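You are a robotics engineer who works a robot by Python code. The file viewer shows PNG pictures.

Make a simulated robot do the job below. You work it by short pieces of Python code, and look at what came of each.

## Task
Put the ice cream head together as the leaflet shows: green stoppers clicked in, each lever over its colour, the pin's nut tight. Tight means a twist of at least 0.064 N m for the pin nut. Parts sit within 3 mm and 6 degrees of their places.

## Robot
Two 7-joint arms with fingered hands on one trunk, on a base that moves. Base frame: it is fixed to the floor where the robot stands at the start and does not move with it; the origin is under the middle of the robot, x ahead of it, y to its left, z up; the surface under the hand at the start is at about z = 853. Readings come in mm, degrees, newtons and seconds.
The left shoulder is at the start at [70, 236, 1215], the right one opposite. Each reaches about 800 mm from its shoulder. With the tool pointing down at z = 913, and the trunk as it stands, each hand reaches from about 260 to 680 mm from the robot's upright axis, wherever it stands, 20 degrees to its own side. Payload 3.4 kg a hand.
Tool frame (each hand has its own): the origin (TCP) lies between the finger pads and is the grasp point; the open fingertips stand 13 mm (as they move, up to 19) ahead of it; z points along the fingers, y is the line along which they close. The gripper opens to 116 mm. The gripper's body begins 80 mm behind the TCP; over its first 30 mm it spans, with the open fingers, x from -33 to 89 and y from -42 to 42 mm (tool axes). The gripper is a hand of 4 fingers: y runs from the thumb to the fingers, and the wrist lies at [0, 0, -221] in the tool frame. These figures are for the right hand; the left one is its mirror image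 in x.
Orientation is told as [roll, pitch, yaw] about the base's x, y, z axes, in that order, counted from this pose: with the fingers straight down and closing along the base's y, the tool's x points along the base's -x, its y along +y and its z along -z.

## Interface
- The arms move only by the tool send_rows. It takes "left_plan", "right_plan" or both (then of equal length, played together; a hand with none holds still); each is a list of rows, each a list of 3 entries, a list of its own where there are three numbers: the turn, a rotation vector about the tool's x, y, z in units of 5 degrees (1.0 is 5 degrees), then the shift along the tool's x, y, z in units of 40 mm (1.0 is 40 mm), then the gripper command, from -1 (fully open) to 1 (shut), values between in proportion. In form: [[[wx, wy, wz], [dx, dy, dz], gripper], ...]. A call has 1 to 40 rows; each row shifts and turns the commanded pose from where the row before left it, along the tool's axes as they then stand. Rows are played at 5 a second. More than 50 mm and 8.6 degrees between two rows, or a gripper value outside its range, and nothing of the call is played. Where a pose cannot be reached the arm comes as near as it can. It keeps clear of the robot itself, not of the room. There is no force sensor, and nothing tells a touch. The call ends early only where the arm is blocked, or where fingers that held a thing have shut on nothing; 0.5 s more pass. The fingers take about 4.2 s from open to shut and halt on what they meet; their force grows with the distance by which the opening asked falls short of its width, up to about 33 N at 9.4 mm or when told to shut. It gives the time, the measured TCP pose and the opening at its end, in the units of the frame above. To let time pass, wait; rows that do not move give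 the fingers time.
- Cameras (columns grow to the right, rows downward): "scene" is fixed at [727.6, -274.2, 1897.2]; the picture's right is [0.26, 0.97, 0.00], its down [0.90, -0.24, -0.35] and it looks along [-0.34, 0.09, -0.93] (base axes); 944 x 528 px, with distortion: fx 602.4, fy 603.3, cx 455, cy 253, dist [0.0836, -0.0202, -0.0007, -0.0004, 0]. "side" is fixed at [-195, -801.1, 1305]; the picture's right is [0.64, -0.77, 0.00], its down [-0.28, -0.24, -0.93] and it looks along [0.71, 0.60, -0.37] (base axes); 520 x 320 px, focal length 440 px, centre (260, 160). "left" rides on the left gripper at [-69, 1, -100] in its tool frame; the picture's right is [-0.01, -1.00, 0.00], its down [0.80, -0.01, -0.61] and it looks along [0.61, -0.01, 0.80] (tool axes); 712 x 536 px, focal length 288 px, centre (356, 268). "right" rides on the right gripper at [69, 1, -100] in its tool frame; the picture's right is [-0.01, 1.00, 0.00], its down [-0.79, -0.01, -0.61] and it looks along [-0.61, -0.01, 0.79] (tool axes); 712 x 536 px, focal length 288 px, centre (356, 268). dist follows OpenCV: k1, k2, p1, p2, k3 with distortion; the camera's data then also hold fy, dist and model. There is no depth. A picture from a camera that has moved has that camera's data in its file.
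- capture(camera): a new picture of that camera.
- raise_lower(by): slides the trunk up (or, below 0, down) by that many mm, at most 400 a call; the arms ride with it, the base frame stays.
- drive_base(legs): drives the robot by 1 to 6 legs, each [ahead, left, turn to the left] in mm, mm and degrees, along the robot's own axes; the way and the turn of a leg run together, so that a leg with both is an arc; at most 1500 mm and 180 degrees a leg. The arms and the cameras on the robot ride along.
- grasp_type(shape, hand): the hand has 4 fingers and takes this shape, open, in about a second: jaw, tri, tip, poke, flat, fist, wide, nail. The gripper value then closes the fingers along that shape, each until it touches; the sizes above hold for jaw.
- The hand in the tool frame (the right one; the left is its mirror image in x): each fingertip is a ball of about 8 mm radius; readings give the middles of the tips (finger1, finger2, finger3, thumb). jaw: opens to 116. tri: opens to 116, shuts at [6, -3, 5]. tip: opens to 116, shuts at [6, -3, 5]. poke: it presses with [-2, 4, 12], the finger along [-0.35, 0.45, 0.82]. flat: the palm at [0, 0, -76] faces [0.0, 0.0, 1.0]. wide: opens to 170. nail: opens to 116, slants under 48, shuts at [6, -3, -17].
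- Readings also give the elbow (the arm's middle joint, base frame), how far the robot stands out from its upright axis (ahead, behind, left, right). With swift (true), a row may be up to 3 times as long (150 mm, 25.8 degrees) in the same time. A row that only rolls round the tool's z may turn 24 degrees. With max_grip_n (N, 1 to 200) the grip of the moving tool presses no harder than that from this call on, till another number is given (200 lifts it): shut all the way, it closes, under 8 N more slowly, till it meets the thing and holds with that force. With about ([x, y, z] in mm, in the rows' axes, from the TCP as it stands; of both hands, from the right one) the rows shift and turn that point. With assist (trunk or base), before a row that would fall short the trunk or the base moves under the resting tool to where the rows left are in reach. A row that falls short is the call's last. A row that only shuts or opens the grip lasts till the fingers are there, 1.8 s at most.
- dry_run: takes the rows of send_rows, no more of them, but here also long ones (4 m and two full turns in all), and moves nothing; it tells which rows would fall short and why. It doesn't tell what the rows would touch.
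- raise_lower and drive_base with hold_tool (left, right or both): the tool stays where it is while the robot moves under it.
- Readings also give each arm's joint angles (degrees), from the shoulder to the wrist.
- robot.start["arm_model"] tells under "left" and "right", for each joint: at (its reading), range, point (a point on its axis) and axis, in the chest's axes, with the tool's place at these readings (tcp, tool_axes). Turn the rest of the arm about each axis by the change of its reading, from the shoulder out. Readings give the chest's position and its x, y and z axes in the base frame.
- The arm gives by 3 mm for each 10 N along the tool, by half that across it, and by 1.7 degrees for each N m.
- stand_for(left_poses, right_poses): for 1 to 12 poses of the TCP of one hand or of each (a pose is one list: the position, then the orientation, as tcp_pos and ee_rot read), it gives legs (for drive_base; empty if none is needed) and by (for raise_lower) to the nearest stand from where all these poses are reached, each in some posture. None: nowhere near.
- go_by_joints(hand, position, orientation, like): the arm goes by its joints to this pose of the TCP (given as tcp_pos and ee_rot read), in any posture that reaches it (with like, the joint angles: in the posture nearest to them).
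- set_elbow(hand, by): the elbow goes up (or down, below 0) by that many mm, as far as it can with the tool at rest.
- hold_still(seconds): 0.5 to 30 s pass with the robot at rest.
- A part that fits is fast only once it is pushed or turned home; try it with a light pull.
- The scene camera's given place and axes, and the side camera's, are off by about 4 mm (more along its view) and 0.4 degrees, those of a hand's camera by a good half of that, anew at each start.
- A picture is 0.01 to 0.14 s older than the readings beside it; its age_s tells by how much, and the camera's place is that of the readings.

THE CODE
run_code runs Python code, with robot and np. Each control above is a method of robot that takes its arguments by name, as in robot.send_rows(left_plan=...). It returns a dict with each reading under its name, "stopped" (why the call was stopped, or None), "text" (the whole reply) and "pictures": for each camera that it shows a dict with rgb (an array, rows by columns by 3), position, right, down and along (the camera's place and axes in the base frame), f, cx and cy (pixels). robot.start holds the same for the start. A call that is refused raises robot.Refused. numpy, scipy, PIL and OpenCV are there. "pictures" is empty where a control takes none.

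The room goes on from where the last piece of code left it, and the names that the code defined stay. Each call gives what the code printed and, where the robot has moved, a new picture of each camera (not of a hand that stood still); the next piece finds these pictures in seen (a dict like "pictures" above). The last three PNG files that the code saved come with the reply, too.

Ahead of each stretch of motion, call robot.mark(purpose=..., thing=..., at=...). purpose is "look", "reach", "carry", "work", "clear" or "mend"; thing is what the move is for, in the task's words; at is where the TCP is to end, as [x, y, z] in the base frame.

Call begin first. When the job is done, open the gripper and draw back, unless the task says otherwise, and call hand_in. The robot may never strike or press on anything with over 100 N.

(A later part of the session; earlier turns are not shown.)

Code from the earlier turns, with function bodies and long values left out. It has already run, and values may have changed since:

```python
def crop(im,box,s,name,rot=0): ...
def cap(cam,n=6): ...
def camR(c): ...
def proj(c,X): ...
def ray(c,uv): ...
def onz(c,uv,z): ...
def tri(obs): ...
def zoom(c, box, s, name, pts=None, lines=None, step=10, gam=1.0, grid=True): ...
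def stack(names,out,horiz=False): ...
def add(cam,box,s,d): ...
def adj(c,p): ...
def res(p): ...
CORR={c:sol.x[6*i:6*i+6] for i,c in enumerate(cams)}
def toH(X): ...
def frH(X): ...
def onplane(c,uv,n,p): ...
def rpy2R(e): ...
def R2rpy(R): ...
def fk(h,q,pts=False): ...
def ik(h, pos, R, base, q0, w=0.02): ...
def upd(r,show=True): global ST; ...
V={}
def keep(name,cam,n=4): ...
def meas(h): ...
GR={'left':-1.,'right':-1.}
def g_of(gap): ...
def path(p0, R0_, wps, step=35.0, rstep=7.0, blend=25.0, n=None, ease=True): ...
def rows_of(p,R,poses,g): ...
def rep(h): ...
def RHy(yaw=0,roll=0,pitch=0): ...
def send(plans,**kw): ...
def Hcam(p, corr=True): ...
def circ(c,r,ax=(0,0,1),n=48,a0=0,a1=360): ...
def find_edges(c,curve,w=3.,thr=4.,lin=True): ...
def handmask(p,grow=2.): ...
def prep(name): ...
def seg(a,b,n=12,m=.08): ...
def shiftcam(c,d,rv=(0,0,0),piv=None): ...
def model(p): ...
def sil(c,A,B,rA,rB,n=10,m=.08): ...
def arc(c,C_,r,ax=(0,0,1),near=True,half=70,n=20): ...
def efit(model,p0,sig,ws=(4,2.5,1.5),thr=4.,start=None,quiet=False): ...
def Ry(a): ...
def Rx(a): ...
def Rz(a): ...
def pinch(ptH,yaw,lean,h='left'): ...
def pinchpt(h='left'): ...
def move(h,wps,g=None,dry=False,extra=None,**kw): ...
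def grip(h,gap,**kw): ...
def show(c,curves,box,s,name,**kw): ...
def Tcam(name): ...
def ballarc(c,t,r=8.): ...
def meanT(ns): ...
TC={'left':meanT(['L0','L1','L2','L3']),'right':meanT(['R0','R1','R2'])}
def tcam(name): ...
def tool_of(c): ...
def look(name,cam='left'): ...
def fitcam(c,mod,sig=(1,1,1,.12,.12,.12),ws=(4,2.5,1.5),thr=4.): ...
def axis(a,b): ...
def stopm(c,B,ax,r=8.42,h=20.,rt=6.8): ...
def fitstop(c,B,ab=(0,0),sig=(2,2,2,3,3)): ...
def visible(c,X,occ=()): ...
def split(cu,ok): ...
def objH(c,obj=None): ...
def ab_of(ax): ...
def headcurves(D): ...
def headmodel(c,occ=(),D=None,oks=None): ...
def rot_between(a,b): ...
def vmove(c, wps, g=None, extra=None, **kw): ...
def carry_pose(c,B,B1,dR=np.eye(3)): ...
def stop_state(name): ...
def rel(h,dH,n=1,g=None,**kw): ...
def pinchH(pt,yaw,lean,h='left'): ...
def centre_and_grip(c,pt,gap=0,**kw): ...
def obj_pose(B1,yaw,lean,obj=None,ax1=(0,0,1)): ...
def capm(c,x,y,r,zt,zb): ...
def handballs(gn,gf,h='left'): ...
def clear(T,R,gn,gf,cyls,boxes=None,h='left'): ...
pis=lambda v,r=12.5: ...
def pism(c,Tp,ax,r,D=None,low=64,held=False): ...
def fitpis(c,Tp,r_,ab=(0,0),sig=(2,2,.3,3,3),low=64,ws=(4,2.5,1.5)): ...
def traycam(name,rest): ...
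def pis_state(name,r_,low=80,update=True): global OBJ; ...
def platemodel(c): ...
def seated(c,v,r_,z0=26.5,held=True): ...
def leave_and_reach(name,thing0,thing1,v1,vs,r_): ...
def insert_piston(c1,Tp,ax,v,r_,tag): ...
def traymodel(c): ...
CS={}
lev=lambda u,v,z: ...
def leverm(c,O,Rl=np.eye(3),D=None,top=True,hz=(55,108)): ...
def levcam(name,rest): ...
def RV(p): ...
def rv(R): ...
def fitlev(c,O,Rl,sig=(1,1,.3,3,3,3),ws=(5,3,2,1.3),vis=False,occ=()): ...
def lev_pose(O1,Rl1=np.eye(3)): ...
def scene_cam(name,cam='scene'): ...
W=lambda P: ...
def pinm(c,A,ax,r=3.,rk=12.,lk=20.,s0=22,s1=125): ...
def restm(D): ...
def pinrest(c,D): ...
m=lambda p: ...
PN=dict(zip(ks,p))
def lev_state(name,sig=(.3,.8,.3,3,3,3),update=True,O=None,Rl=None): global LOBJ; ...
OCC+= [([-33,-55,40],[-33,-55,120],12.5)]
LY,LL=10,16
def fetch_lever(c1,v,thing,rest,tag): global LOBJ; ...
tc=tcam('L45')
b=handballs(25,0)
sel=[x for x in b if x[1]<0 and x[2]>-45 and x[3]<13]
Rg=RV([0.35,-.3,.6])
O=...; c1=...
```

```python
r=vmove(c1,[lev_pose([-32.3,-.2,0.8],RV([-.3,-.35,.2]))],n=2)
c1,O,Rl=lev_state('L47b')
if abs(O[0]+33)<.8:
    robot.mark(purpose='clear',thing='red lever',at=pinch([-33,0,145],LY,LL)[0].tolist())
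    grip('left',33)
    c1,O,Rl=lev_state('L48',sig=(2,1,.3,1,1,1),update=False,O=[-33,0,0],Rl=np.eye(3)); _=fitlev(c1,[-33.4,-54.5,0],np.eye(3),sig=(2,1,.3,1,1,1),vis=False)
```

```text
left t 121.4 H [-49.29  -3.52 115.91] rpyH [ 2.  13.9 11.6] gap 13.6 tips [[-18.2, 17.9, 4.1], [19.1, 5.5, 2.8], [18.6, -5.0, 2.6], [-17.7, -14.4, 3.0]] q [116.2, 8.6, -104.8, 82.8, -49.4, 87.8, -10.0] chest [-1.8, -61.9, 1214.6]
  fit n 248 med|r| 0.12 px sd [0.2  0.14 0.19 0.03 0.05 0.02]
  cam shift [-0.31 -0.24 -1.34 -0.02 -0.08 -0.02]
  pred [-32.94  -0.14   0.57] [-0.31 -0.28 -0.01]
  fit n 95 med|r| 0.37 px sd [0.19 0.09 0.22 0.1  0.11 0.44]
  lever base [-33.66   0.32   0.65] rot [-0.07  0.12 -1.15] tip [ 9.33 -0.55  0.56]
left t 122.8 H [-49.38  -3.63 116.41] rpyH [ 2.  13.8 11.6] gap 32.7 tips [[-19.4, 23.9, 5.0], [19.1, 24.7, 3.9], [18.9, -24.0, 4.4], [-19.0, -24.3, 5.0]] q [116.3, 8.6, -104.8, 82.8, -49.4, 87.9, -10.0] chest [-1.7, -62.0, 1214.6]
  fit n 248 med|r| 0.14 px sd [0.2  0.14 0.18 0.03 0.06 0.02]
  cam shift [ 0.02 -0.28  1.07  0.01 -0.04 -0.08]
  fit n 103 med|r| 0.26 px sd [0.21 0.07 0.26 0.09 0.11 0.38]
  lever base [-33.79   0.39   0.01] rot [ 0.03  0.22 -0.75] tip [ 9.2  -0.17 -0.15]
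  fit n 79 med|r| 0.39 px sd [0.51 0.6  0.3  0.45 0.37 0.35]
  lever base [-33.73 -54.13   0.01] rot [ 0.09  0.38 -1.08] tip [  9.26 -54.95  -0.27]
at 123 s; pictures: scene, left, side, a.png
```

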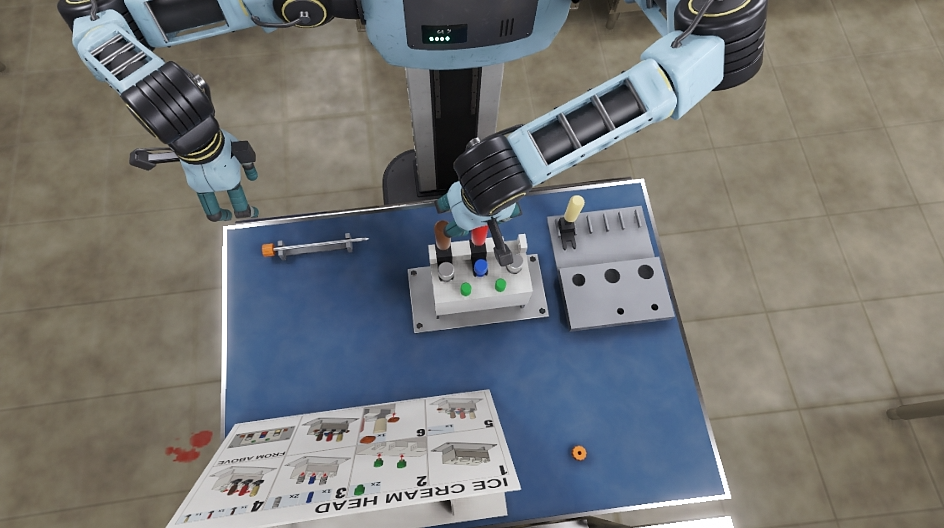

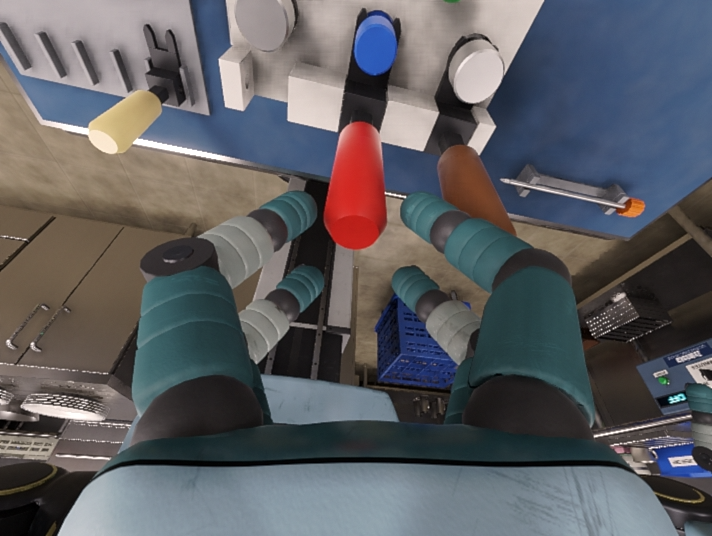

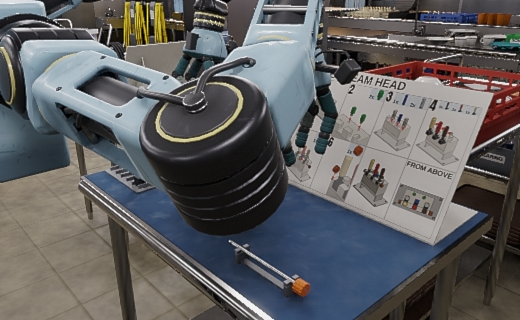

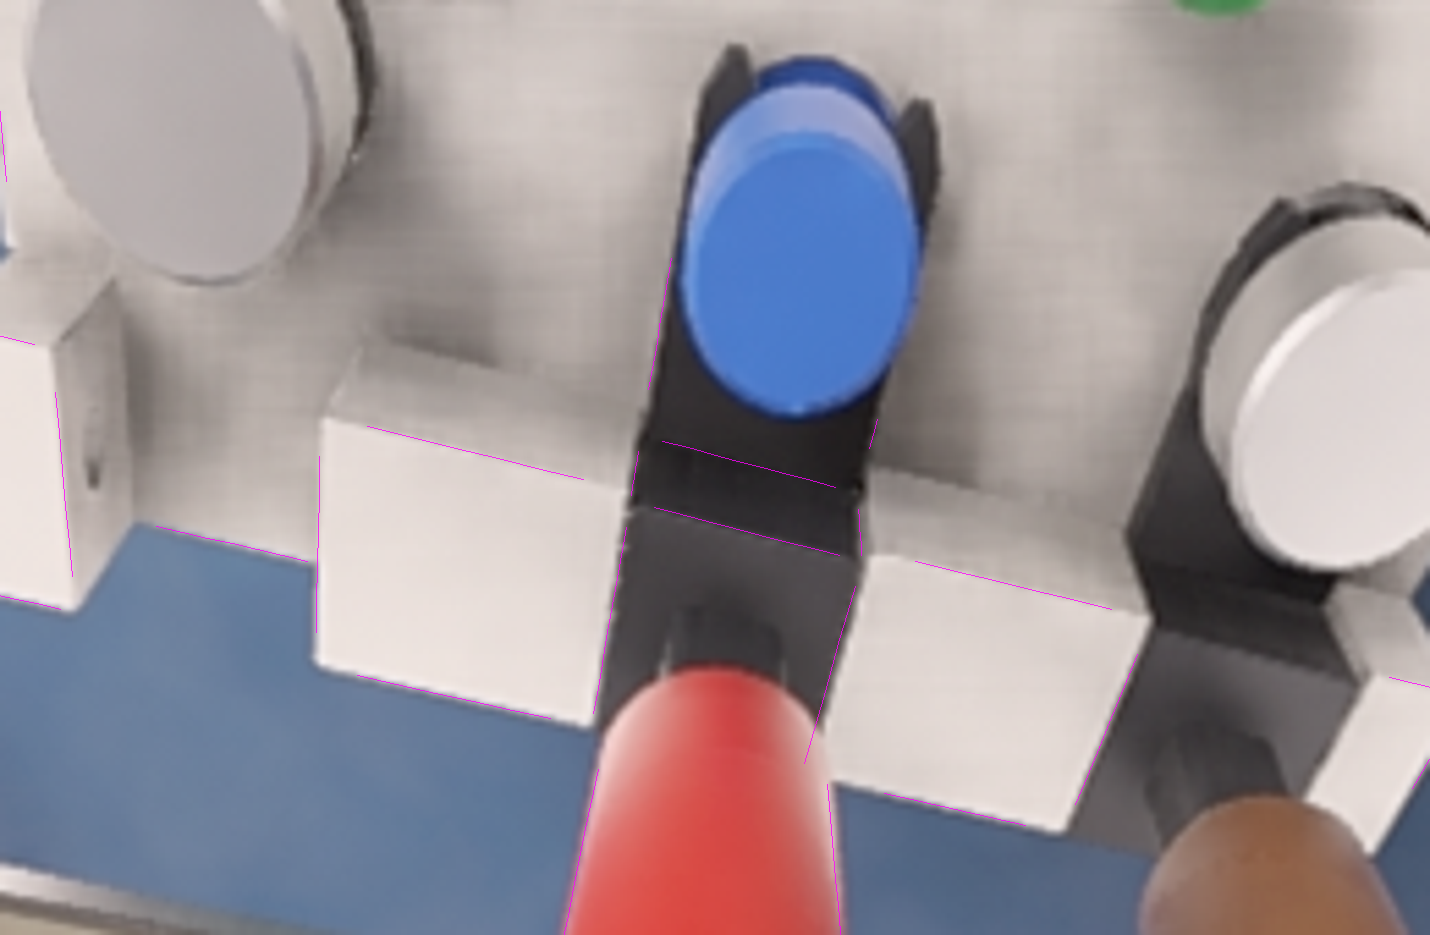

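```python
OCC+= [([-33,0,40],[-33,0,120],12.5)]
LY,LL=11,17
c1,O,Rl=fetch_lever(c1,180.05,'cream lever',[],'L49')
assert np.abs(rv(Rl)).max()<3
robot.mark(purpose='carry',thing='cream lever',at=frH(lev_pose([-33,55,0])[0]).tolist())
T,R=tool_of(c1)
r=vmove(c1,[(T+[0,0,25],R),lev_pose([-108,150,-40]),lev_pose([-106,66,4]),lev_pose([-99,57,3.2],RV([1,0,-.3]))],step=30,blend=20)
c1,O,Rl=lev_state('L50')
```

```text
left t 126.3 H [-117.72  176.96   -3.69] rpyH [ 0.  16.9 11.3] gap 32.9 tips [[-19.4, 23.9, 5.0], [19.1, 24.7, 3.9], [18.9, -24.0, 4.4], [-19.0, -24.3, 5.0]] q [111.0, 48.8, -118.3, 122.4, -67.6, 75.9, -13.8] chest [-2.4, -60.8, 1215.6]
  fit n 180 med|r| 0.33 px sd [0.23 0.15 0.14 0.04 0.07 0.06]
  cam shift [ 0.56  1.21 -0.22 -0.09 -0.07 -0.  ]
pinch err [-0.03  0.79 -0.31]
left t 128.8 H [-117.72  176.96   -3.59] rpyH [ 0.  16.8 11.3] gap 12.7 tips [[-18.4, 18.7, 4.1], [18.8, 5.2, 3.6], [18.7, -3.9, 3.9], [-18.7, -14.3, 2.9]] q [111.0, 48.7, -118.3, 122.4, -67.5, 75.9, -13.7] chest [-2.4, -60.6, 1215.6]
  fit n 37 med|r| 0.10 px sd [0.28 0.42 0.31 0.1  0.1  0.06]
  cam shift [ 0.76  0.81 -0.44  0.02 -0.04 -0.03]
  fit n 140 med|r| 0.33 px sd [0.28 0.1  0.29 0.09 0.13 0.28]
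  lever base [-103.03  178.49 -121.13] rot [-1.33 -0.23  0.3 ] tip [ -60.03  178.72 -120.96]
left t 131.9 H [-115.     50.26  120.51] rpyH [ 2.5 16.8 11.3] gap 12.7 tips [[-18.4, 18.7, 4.1], [18.8, 5.2, 3.6], [18.7, -3.9, 3.9], [-18.7, -14.3, 2.9]] q [118.7, 23.0, -102.7, 104.8, -48.0, 86.1, -3.2] chest [-2.5, -60.3, 1215.0]
  fit n 75 med|r| 0.18 px sd [0.55 0.74 0.77 0.07 0.07 0.07]
  cam shift [ 0.25 -0.07  0.24 -0.01 -0.01  0.02]
  pred [-100.04   55.31    3.78] [ 0.83  0.16 -0.42]
  fit n 141 med|r| 0.22 px sd [0.19 0.09 0.19 0.09 0.1  0.27]
  lever base [-99.59  54.02   3.69] rot [ 0.06 -0.1   0.57] tip [-56.6   54.45   3.76]
at 132 s; pictures: scene, left, side, a.png
```

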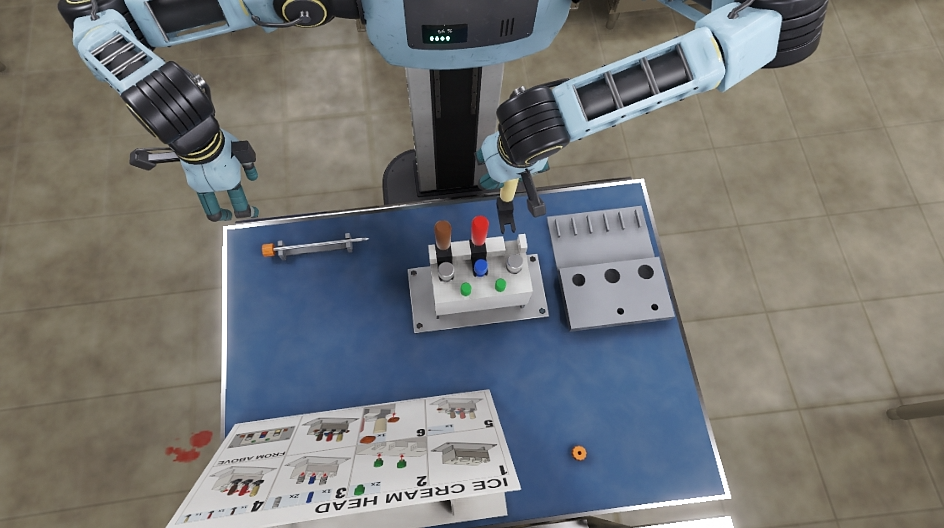

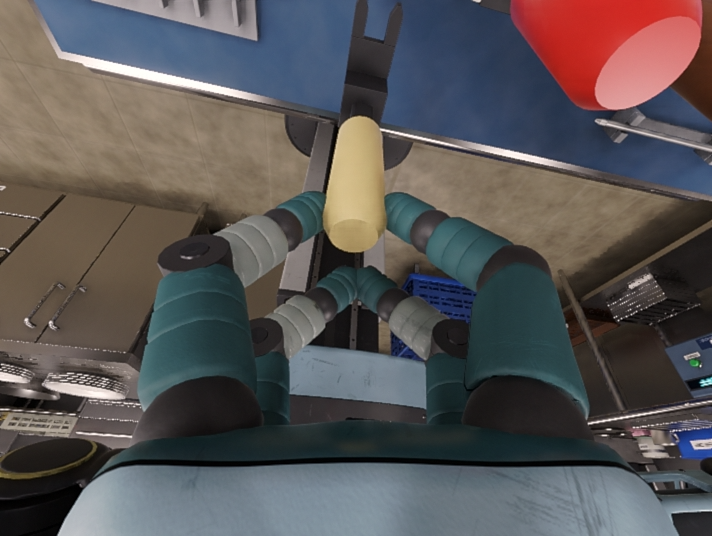

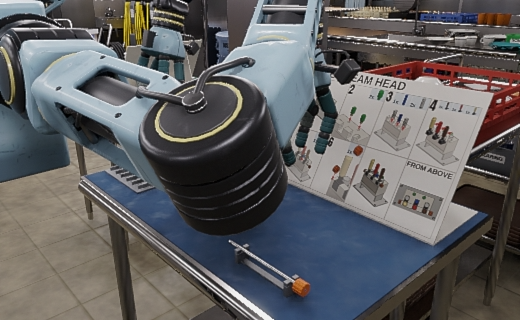

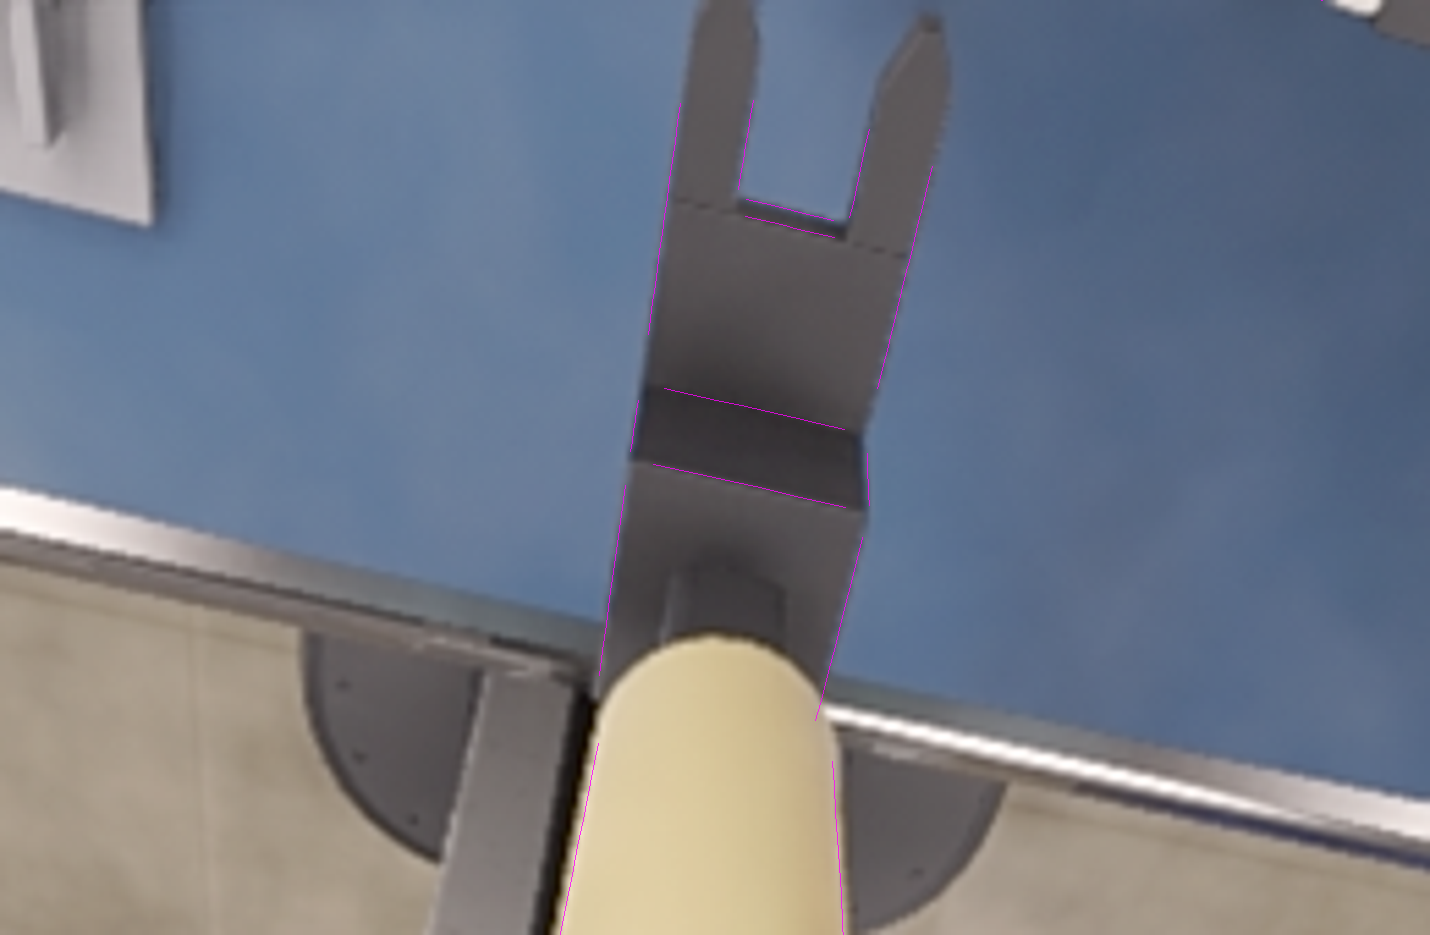

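```python
Rg=RV([0,-.3,.3])
r=vmove(c1,[lev_pose([-95,54.8,3.3],Rg),lev_pose([-65,54.8,2.0],Rg)],step=8,blend=1)
c1,O,Rl=lev_state('L51',update=False)
for u in(-55,-45,-33):
    T,R=lev_pose([u,55,.9],Rg); print(u,clear(T,R,25,0,lev(-33.5,0.4,0)))
```

```text
left t 133.9 H [-81.13  52.07 118.61] rpyH [ 2.5 16.5 11.1] gap 12.6 tips [[-18.4, 18.7, 4.1], [18.8, 5.2, 3.6], [18.7, -3.9, 3.9], [-18.1, -14.3, 2.5]] q [117.6, 21.3, -104.4, 97.7, -49.1, 87.9, -8.4] chest [-2.8, -61.7, 1215.4]
  fit n 65 med|r| 0.12 px sd [0.21 0.18 0.3  0.05 0.07 0.05]
  cam shift [ 1.12 -0.35  0.35  0.01 -0.    0.04]
  pred [-64.7   56.4    2.34] [ 0.13 -0.35  0.57]
  fit n 121 med|r| 0.28 px sd [0.21 0.08 0.19 0.08 0.11 0.28]
  lever base [-66.92  55.35   2.62] rot [-0.35  0.7  -1.24] tip [-23.93  54.42   2.1 ]
-55 0.7
-45 -0.7
-33 3.0
at 134 s; pictures: scene, left, side, a.png
```

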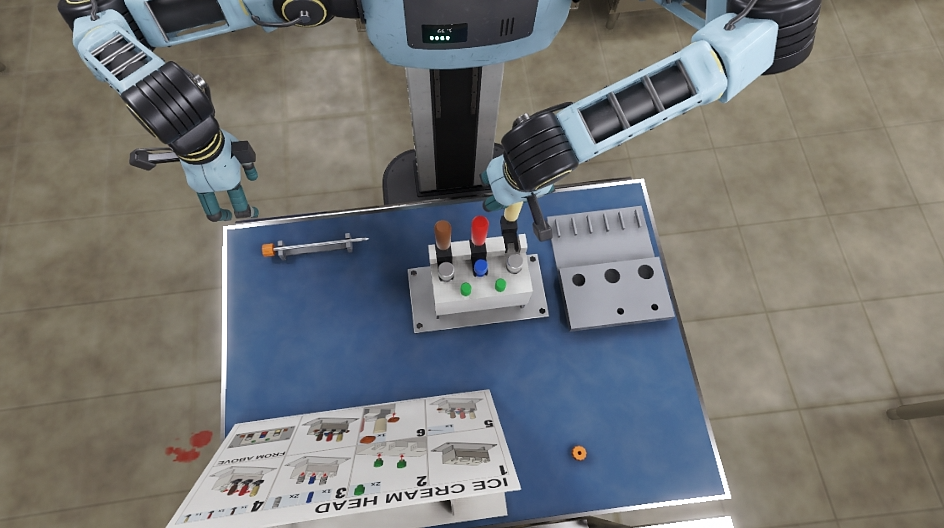

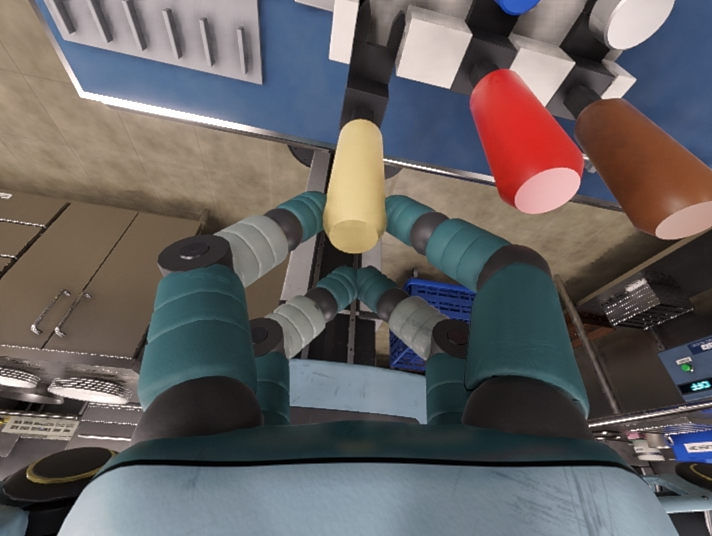

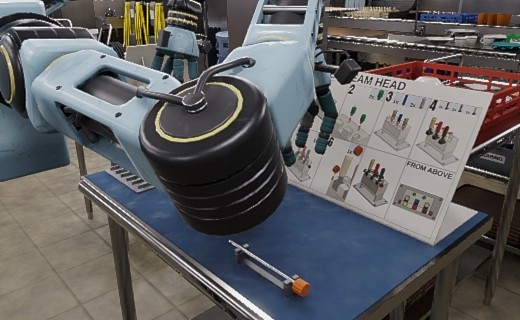

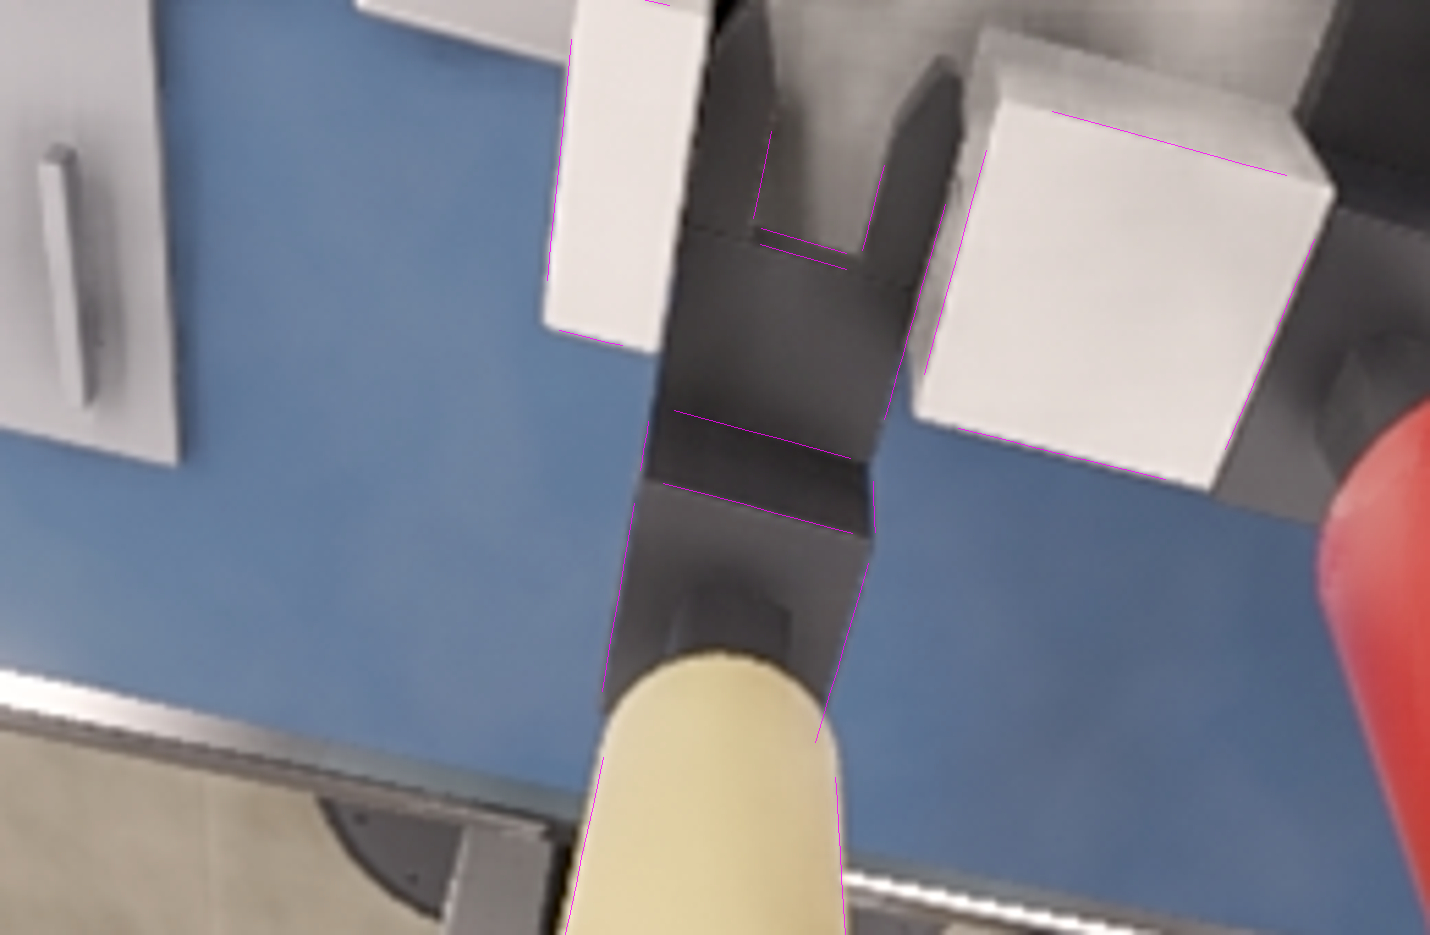

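```python
robot.mark(purpose='work',thing='cream lever',at=frH(lev_pose([-33,55,0])[0]).tolist())
Rg=RV([0.1,-.6,.7])
r=vmove(c1,[lev_pose([-61.5,55.05,0.9],Rg),lev_pose([-32.8,55.05,0.7],Rg)],step=7,blend=1)
c1,O,Rl=lev_state('L52'); _=fitlev(c1,[-33.6,0.4,0],np.eye(3),sig=(2,1,.3,1,1,1),vis=False)
```

```text
left t 135.7 H [-49.29  51.69 116.91] rpyH [ 2.6 16.5 11.3] gap 12.6 tips [[-18.4, 18.7, 4.1], [18.8, 5.2, 3.6], [18.7, -3.9, 3.9], [-18.1, -14.3, 2.5]] q [115.4, 18.3, -104.9, 89.2, -50.3, 90.5, -13.0] chest [-3.0, -61.5, 1215.4]
  fit n 216 med|r| 0.14 px sd [0.21 0.12 0.23 0.03 0.06 0.02]
  cam shift [ 1.01  0.15  0.35 -0.02 -0.06  0.05]
  pred [-33.24  55.07   0.18] [ 0.22 -0.31  0.6 ]
  fit n 74 med|r| 0.35 px sd [0.19 0.08 0.2  0.1  0.2  0.78]
  lever base [-35.88  55.13   0.42] rot [0.41 1.12 2.39] tip [ 7.07 56.92 -0.41]
  fit n 76 med|r| 0.37 px sd [0.46 0.46 0.29 0.34 0.32 0.34]
  lever base [-33.9    1.08   0.08] rot [0.44 0.45 1.1 ] tip [ 9.09  1.9  -0.25]
at 136 s; pictures: scene, left, side, a.png
```

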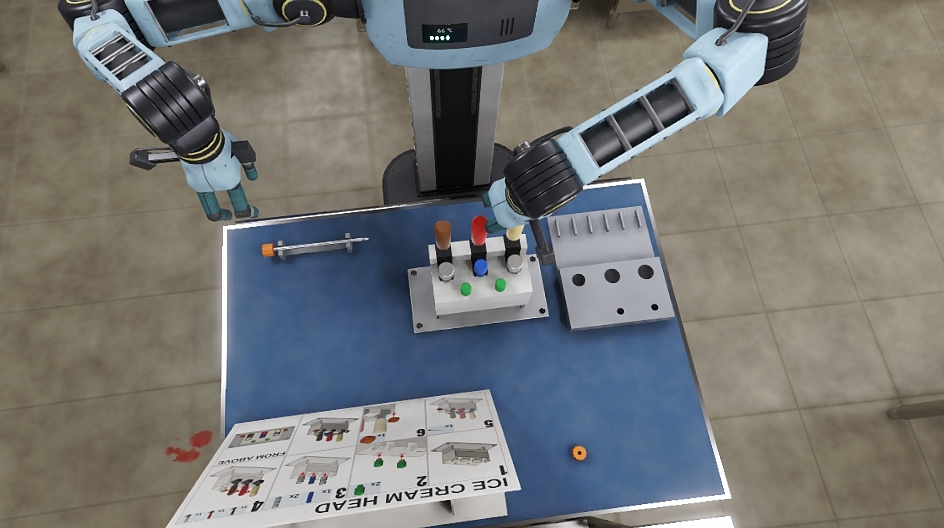

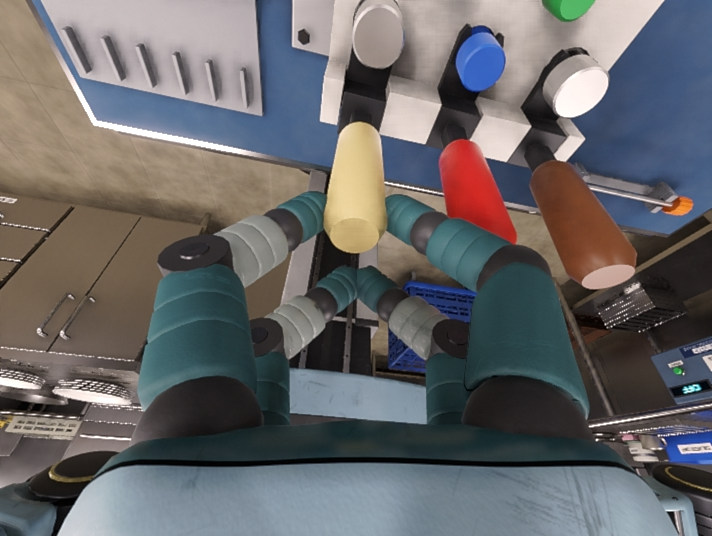

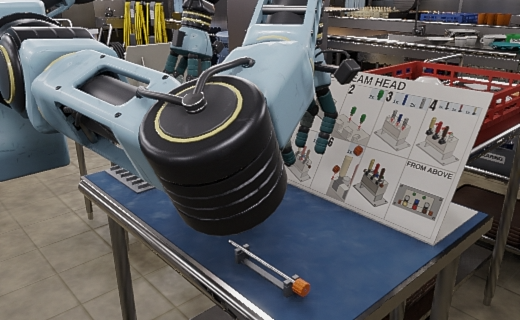

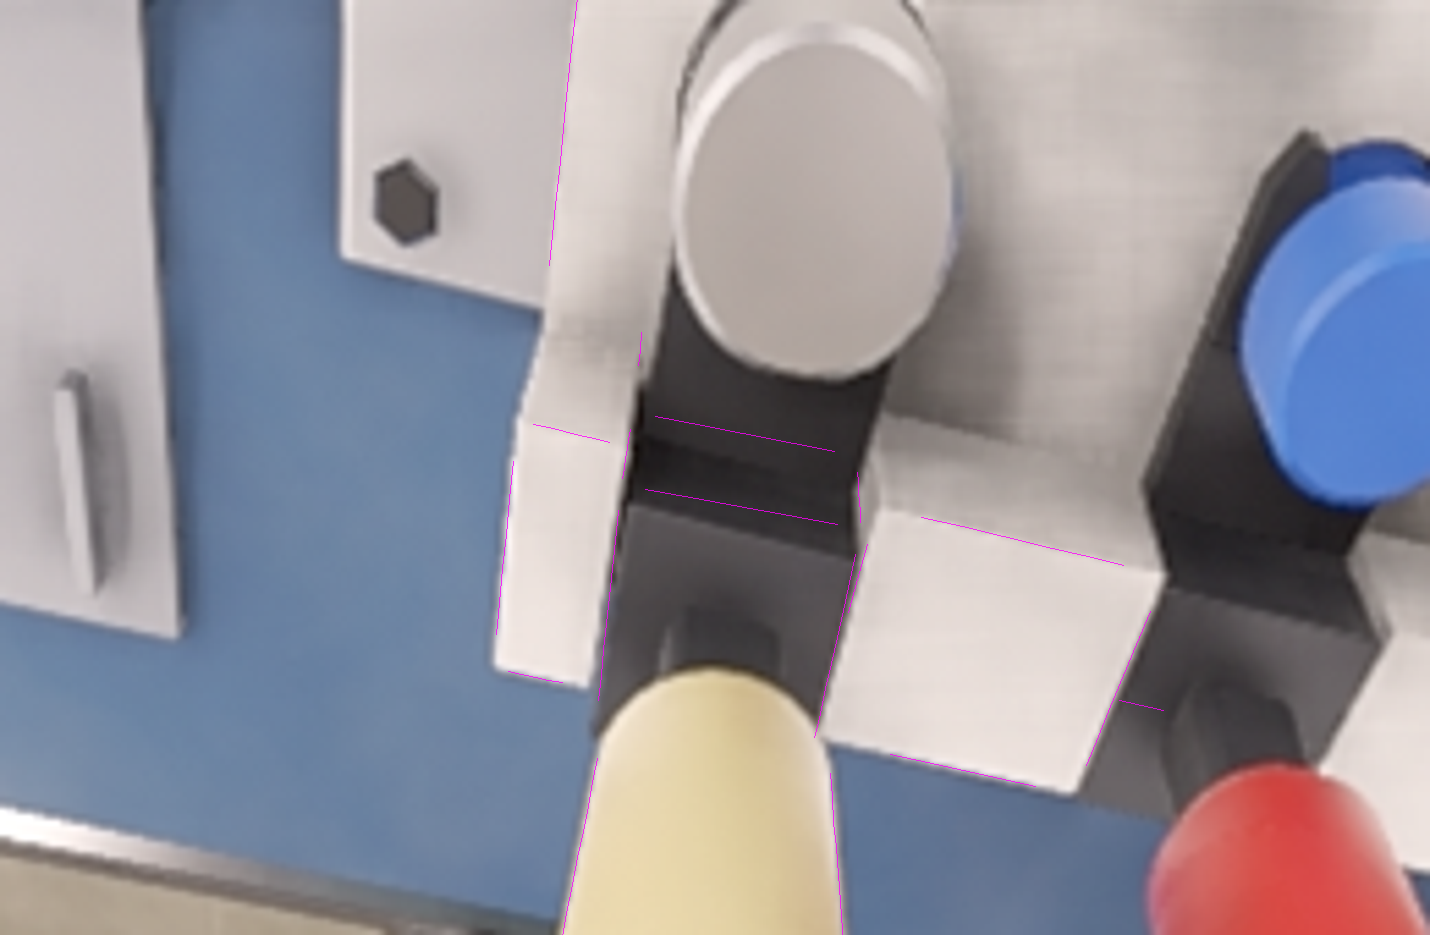

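```python
Rl_=RV([0.4,2.7,-.5]); O_=O+Rl@[0,0,105]-Rl_@[0,0,105]
c1,O,Rl=lev_state('L52',O=O_,Rl=Rl_)
assert -40.5<O[0]<-37
r=vmove(c1,[lev_pose([-32.3,55.0,1.2],RV([0.1,-.4,.3]))],n=3)
Rl_=RV([0.2,.5,0]); T,R=lev_pose([-32.3,55.0,1.2],RV([0.1,-.4,.3]))
O_=np.array([-32.3,55,1.2])+RV([0.1,-.4,.3])@[0,0,105]-Rl_@[0,0,105]; LOBJ=((O_-T)@R,R.T@Rl_)
c1,O,Rl=lev_state('L53')
```

```text
fit n 218 med|r| 0.14 px sd [0.21 0.11 0.23 0.03 0.06 0.02]
  cam shift [ 1.01  0.15  0.35 -0.02 -0.06  0.05]
  fit n 95 med|r| 0.36 px sd [0.21 0.09 0.2  0.1  0.12 0.54]
  lever base [-38.65  55.2    0.67] rot [ 0.35  2.55 -2.03] tip [ 4.28 53.68 -1.25]
left t 136.6 H [-49.67  50.83 116.01] rpyH [ 1.6 13.5 13.1] gap 12.8 tips [[-18.4, 18.7, 4.1], [18.8, 5.2, 3.6], [18.7, -3.9, 3.9], [-19.4, -14.8, 4.1]] q [116.7, 19.7, -105.1, 92.5, -52.0, 87.7, -9.7] chest [-2.7, -61.6, 1215.4]
  fit n 200 med|r| 0.19 px sd [0.21 0.12 0.21 0.03 0.06 0.03]
  cam shift [ 0.13 -1.2   0.4  -0.01 -0.    0.03]
  pred [-33.75  54.81   0.68] [ 0.14  0.34 -0.26]
  fit n 91 med|r| 0.35 px sd [0.18 0.09 0.21 0.11 0.11 0.6 ]
  lever base [-32.25  55.41   0.46] rot [ 0.54 -0.32  0.31] tip [10.75 55.64  0.7 ]
at 137 s; pictures: scene, left, side, a.png
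```

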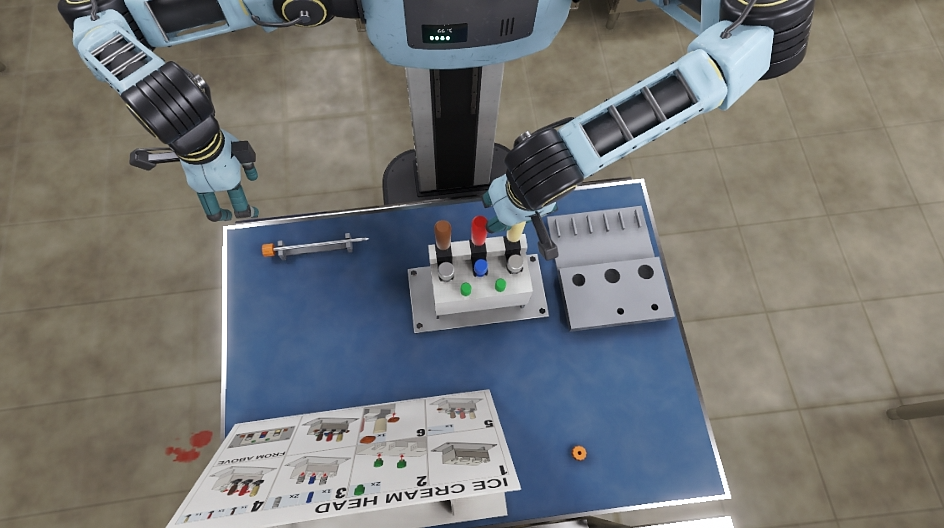

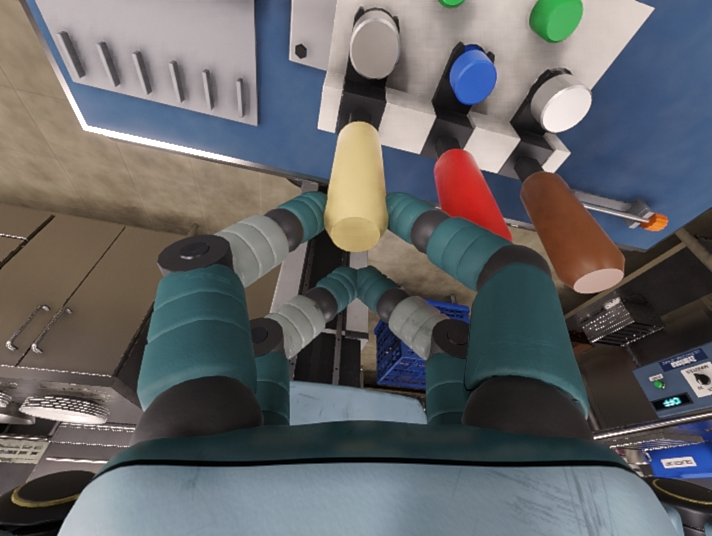

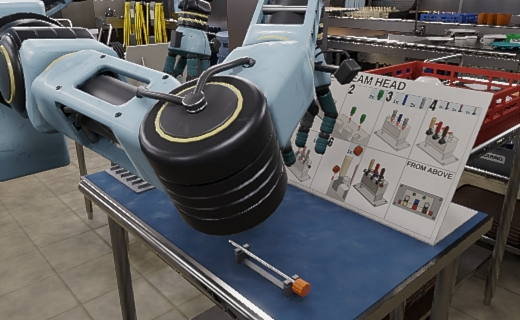

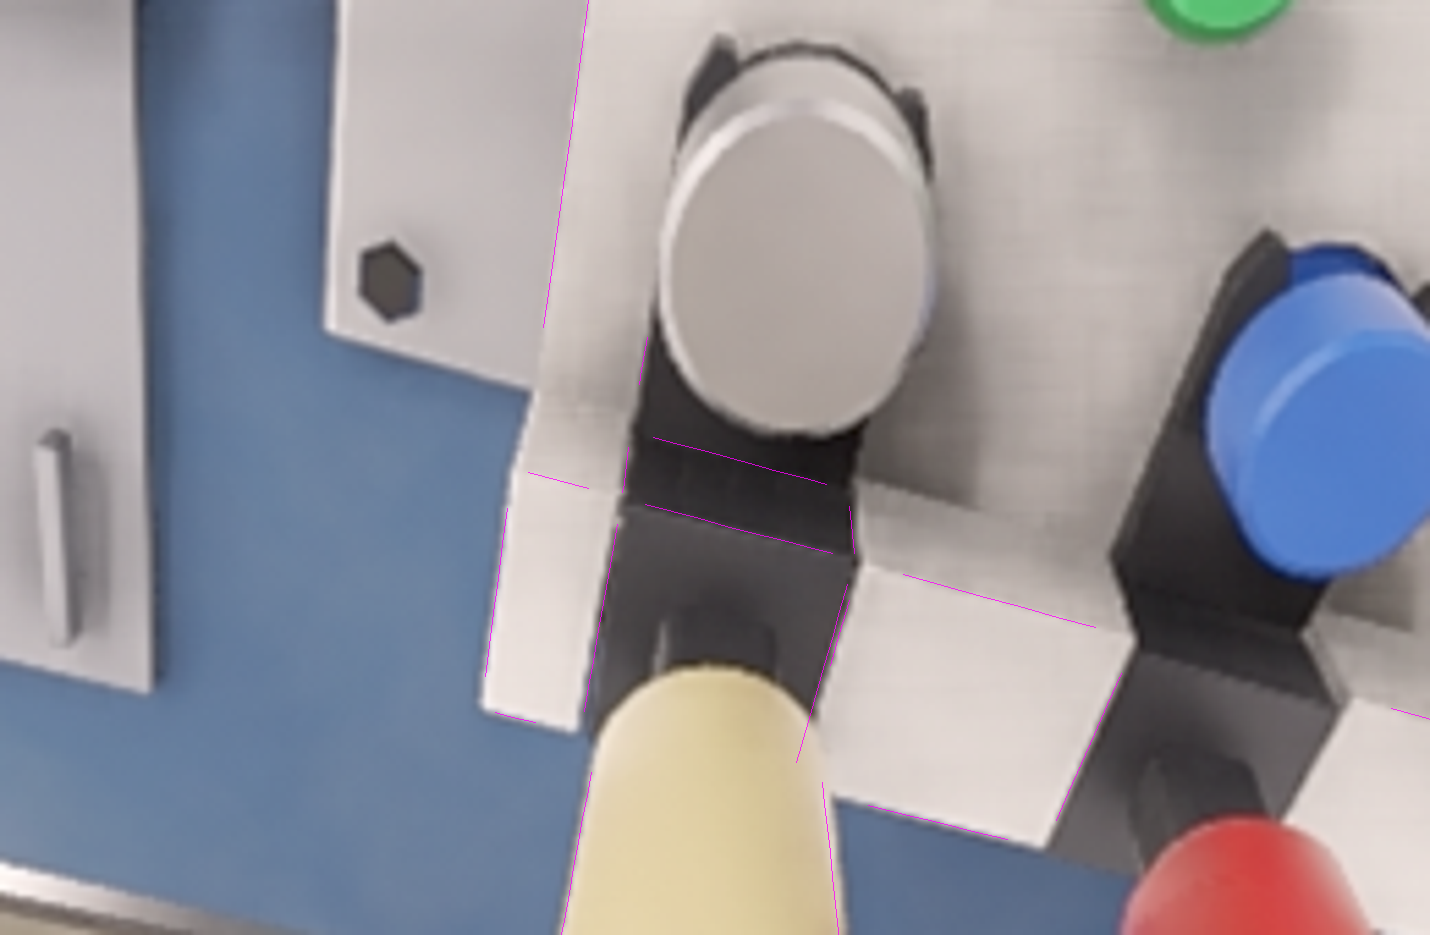

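```python
robot.mark(purpose='clear',thing='cream lever',at=pinch([20,130,135],LY,LL)[0].tolist())
grip('left',33)
c1,O,Rl=lev_state('L54',sig=(2,1,.3,1,1,1),update=False,O=[-32.6,55.3,0],Rl=np.eye(3))
assert abs(O[0]+33)<1.1
OCC+= [([-33,55,40],[-33,55,120],12.5)]
cr=look('R3','right'); cr=fitcam(cr,lambda c:pinrest(c,PN),ws=(3,1.5))
T,R=tool_of(c1); Tr,Rr=tool_of(cr)
A=rows_of(T,R,path(T,R,[(T+[0,1,38],R),pinchH([20,130,135],LY,LL)],n=12,blend=12),GR['left'])
B=rows_of(Tr,Rr,path(Tr,Rr,[(np.array([-120,-302,-40.]),rpy2R([0,0,90])),(np.array([-120,-302,-92.]),rpy2R([0,0,90]))],n=12),g_of(26))
print(robot.dry_run(left_plan=A,right_plan=B)['text'])
robot.mark(purpose='reach',thing='pin',at=frH([-120,-302,-96]).tolist())
r=send({'left':A,'right':B})
c=look('R4','right'); show(c,pinrest(c,PN),(250,0,460,430),3,'a.png',gam=.7)
```

```text
left t 138.0 H [-47.63  49.19 116.71] rpyH [ 1.5 13.4 13.1] gap 33.3 tips [[-18.5, 25.1, 5.2], [19.2, 24.3, 4.0], [18.6, -23.7, 5.3], [-19.7, -25.4, 5.1]] q [116.8, 19.8, -105.0, 92.6, -52.0, 87.6, -9.6] chest [-2.8, -61.7, 1215.4]
  fit n 200 med|r| 0.18 px sd [0.21 0.12 0.23 0.03 0.06 0.03]
  cam shift [ 0.2  -0.26  0.98 -0.02 -0.03 -0.03]
  fit n 96 med|r| 0.32 px sd [0.22 0.08 0.27 0.09 0.11 0.45]
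  lever base [-32.12  55.48   0.03] rot [ 0.28  0.21 -0.05] tip [10.88 55.45 -0.13]
  fit n 152 med|r| 0.33 px sd [0.59 0.51 0.62 0.1  0.1  0.11]
  cam shift [-0.1  -0.25 -0.8  -0.08  0.01 -0.09]
every row is in reach
left fingertips at the last pose, as now bent (base frame): [[473.0, 3.0, 1112.0], [437.0, 0.0, 1124.0], [439.0, -48.0, 1123.0], [476.0, -47.0, 1112.0]]
right fingertips at the last pose, as now bent (base frame): [[242.0, -446.0, 881.0], [247.0, -408.0, 881.0], [307.0, -416.0, 882.0], [301.0, -454.0, 882.0]]
left t 140.9 H [  2.46 127.11 144.01] rpyH [-0.2 16.8 11.4] gap 32.6 tips [[-18.5, 25.1, 5.2], [19.2, 24.3, 4.0], [18.6, -23.7, 5.3], [-19.7, -25.4, 5.1]] q [116.4, 27.3, -105.6, 82.3, -51.5, 97.8, -25.5] chest [-1.3, -62.2, 1215.1]
right t 140.9 H [-121.94 -302.85  -91.39] rpyH [-0.2 -0.  89.7] gap 26.8 tips [[19.2, 21.3, 4.5], [-19.1, 21.0, 5.3], [-19.4, -20.5, 4.8], [19.1, -20.6, 3.8]] q [-17.0, 77.9, -1.6, 131.2, -111.5, 83.7, 40.8] chest [-1.3, -62.2, 1215.1]
at 141 s; pictures: scene, right, left, side, a.png
```

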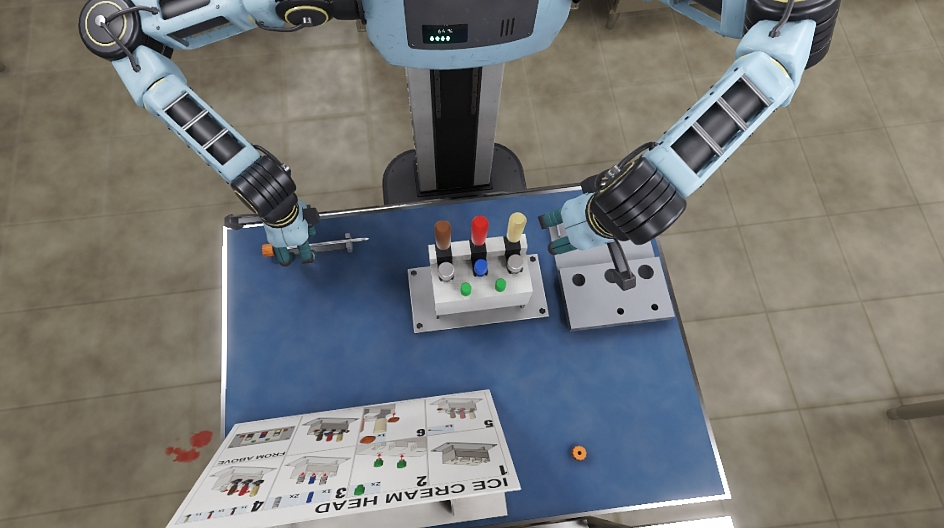

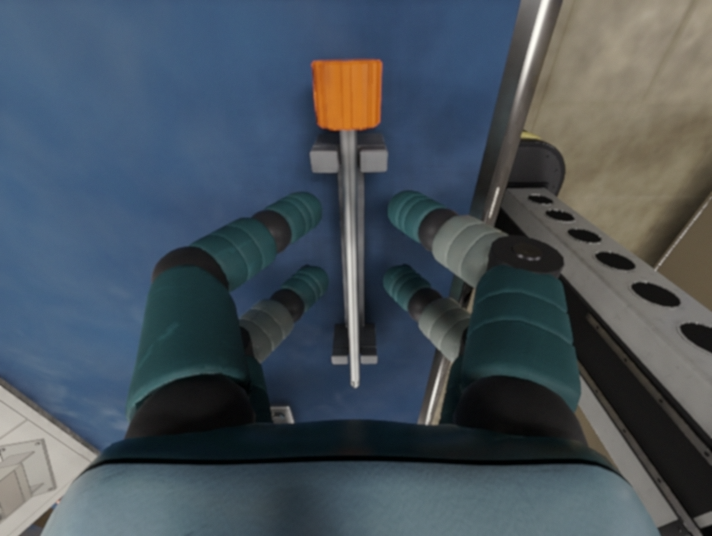

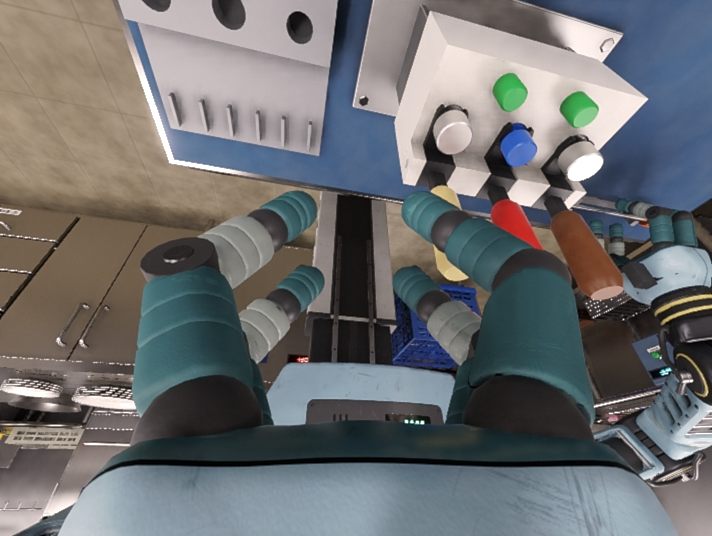

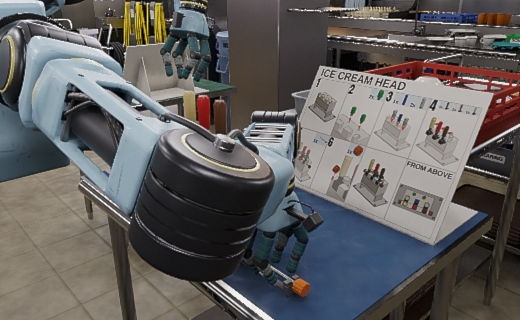

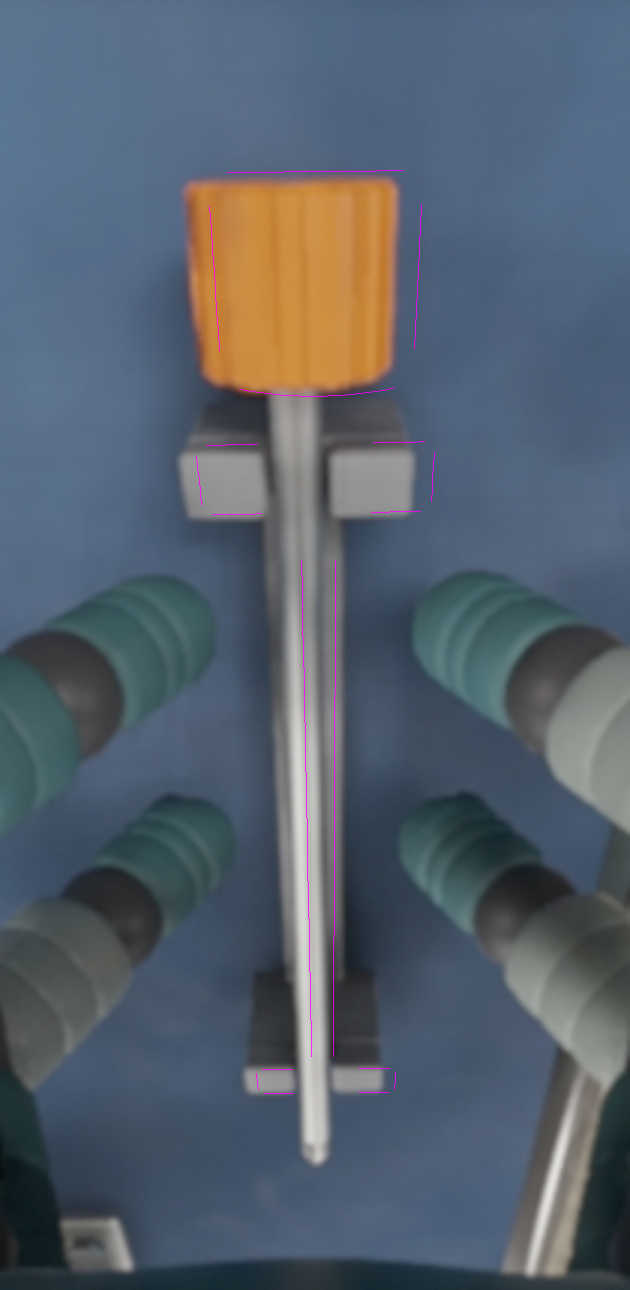

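```python
CORR['right']=CORR['right'].copy(); CORR['right'][:3]+=TC['right'][1]@np.array([0.5,1.95,-0.2])
PN.update(u0=-120,u1=-120,z0=-101.4,z1=-101.4,r=3.)
c=prep('R4'); c1=fitcam(c,lambda c:restm(PN),ws=(4,2.5,1.5))
T,R=tool_of(c1); print(T,R2rpy(R))
zoom(c1,(300,50,400,185),8,'a1.png',gam=.7,lines=restm(PN)); zoom(c1,(320,320,390,400),13,'a2.png',gam=.7,lines=restm(PN)); stack(['a1.png','a2.png'],'a.png',True)
# tip and knob from the side-on left-hand views
c37=fitcam(prep('L37'),lambda c:restm(PN),sig=(.7,.7,.7,.07,.07,.07),ws=(3,1.5))
for nm,a,b in(('tip',(480+46/6.5,165+254/6.5),(490+49/6.5,35+(708-487)/6.5)),('cone',(480+85/6.5,165+258/6.5),(490+95/6.5,35+(717-487)/6.5)),('thread',(480+133/6.5,165+261/6.5),(490+139/6.5,35+(724-487)/6.5))):
    print(nm,tri([(CS['L28c'],a),(c37,b)]),onplane(CS['L28c'],a,np.array([1.,0,0]),np.array([-120.,0,0])),onplane(c37,b,np.array([1.,0,0]),np.array([-120.,0,0])))
print(tri([(Hcam(V['R0']),(40+1434/7,354/7)),(CS['L28c'],(480+46/6.5,165+254/6.5)),(c37,(490+49/6.5,35+(708-487)/6.5))]))
```

```text
fit n 60 med|r| 0.16 px sd [0.24 0.16 0.34 0.1  0.11 0.06]
  cam shift [-0.26 -0.55  0.93 -0.04  0.01  0.1 ]
[-121.86 -302.05  -92.06] [-0.13  0.13 89.75]
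  fit n 60 med|r| 0.16 px sd [0.41 0.41 0.52 0.06 0.06 0.06]
  cam shift [ 0.68 -0.62  0.1  -0.02 -0.03  0.04]
tip (array([-120.71, -183.03, -102.  ]), [array([-0.4, -0. ]), array([0.4, 0. ])]) [-120.   -182.93 -101.3 ] [-120.   -181.75 -100.01]
cone (array([-120.61, -189.28, -101.65]), [array([0.1, 0. ]), array([-0.1, -0. ])]) [-120.   -188.77 -101.08] [-120.   -188.61 -100.08]
thread (array([-120.3 , -196.02, -101.5 ]), [array([-0.2, -0. ]), array([0.3, 0. ])]) [-120.   -196.04 -101.2 ] [-120.   -195.34 -100.63]
(array([-120.23, -181.73, -101.26]), [array([-1.5,  0.2]), array([-1.3,  0.1]), array([-0.5, -0.4])])
at 141 s; pictures: a.png
```

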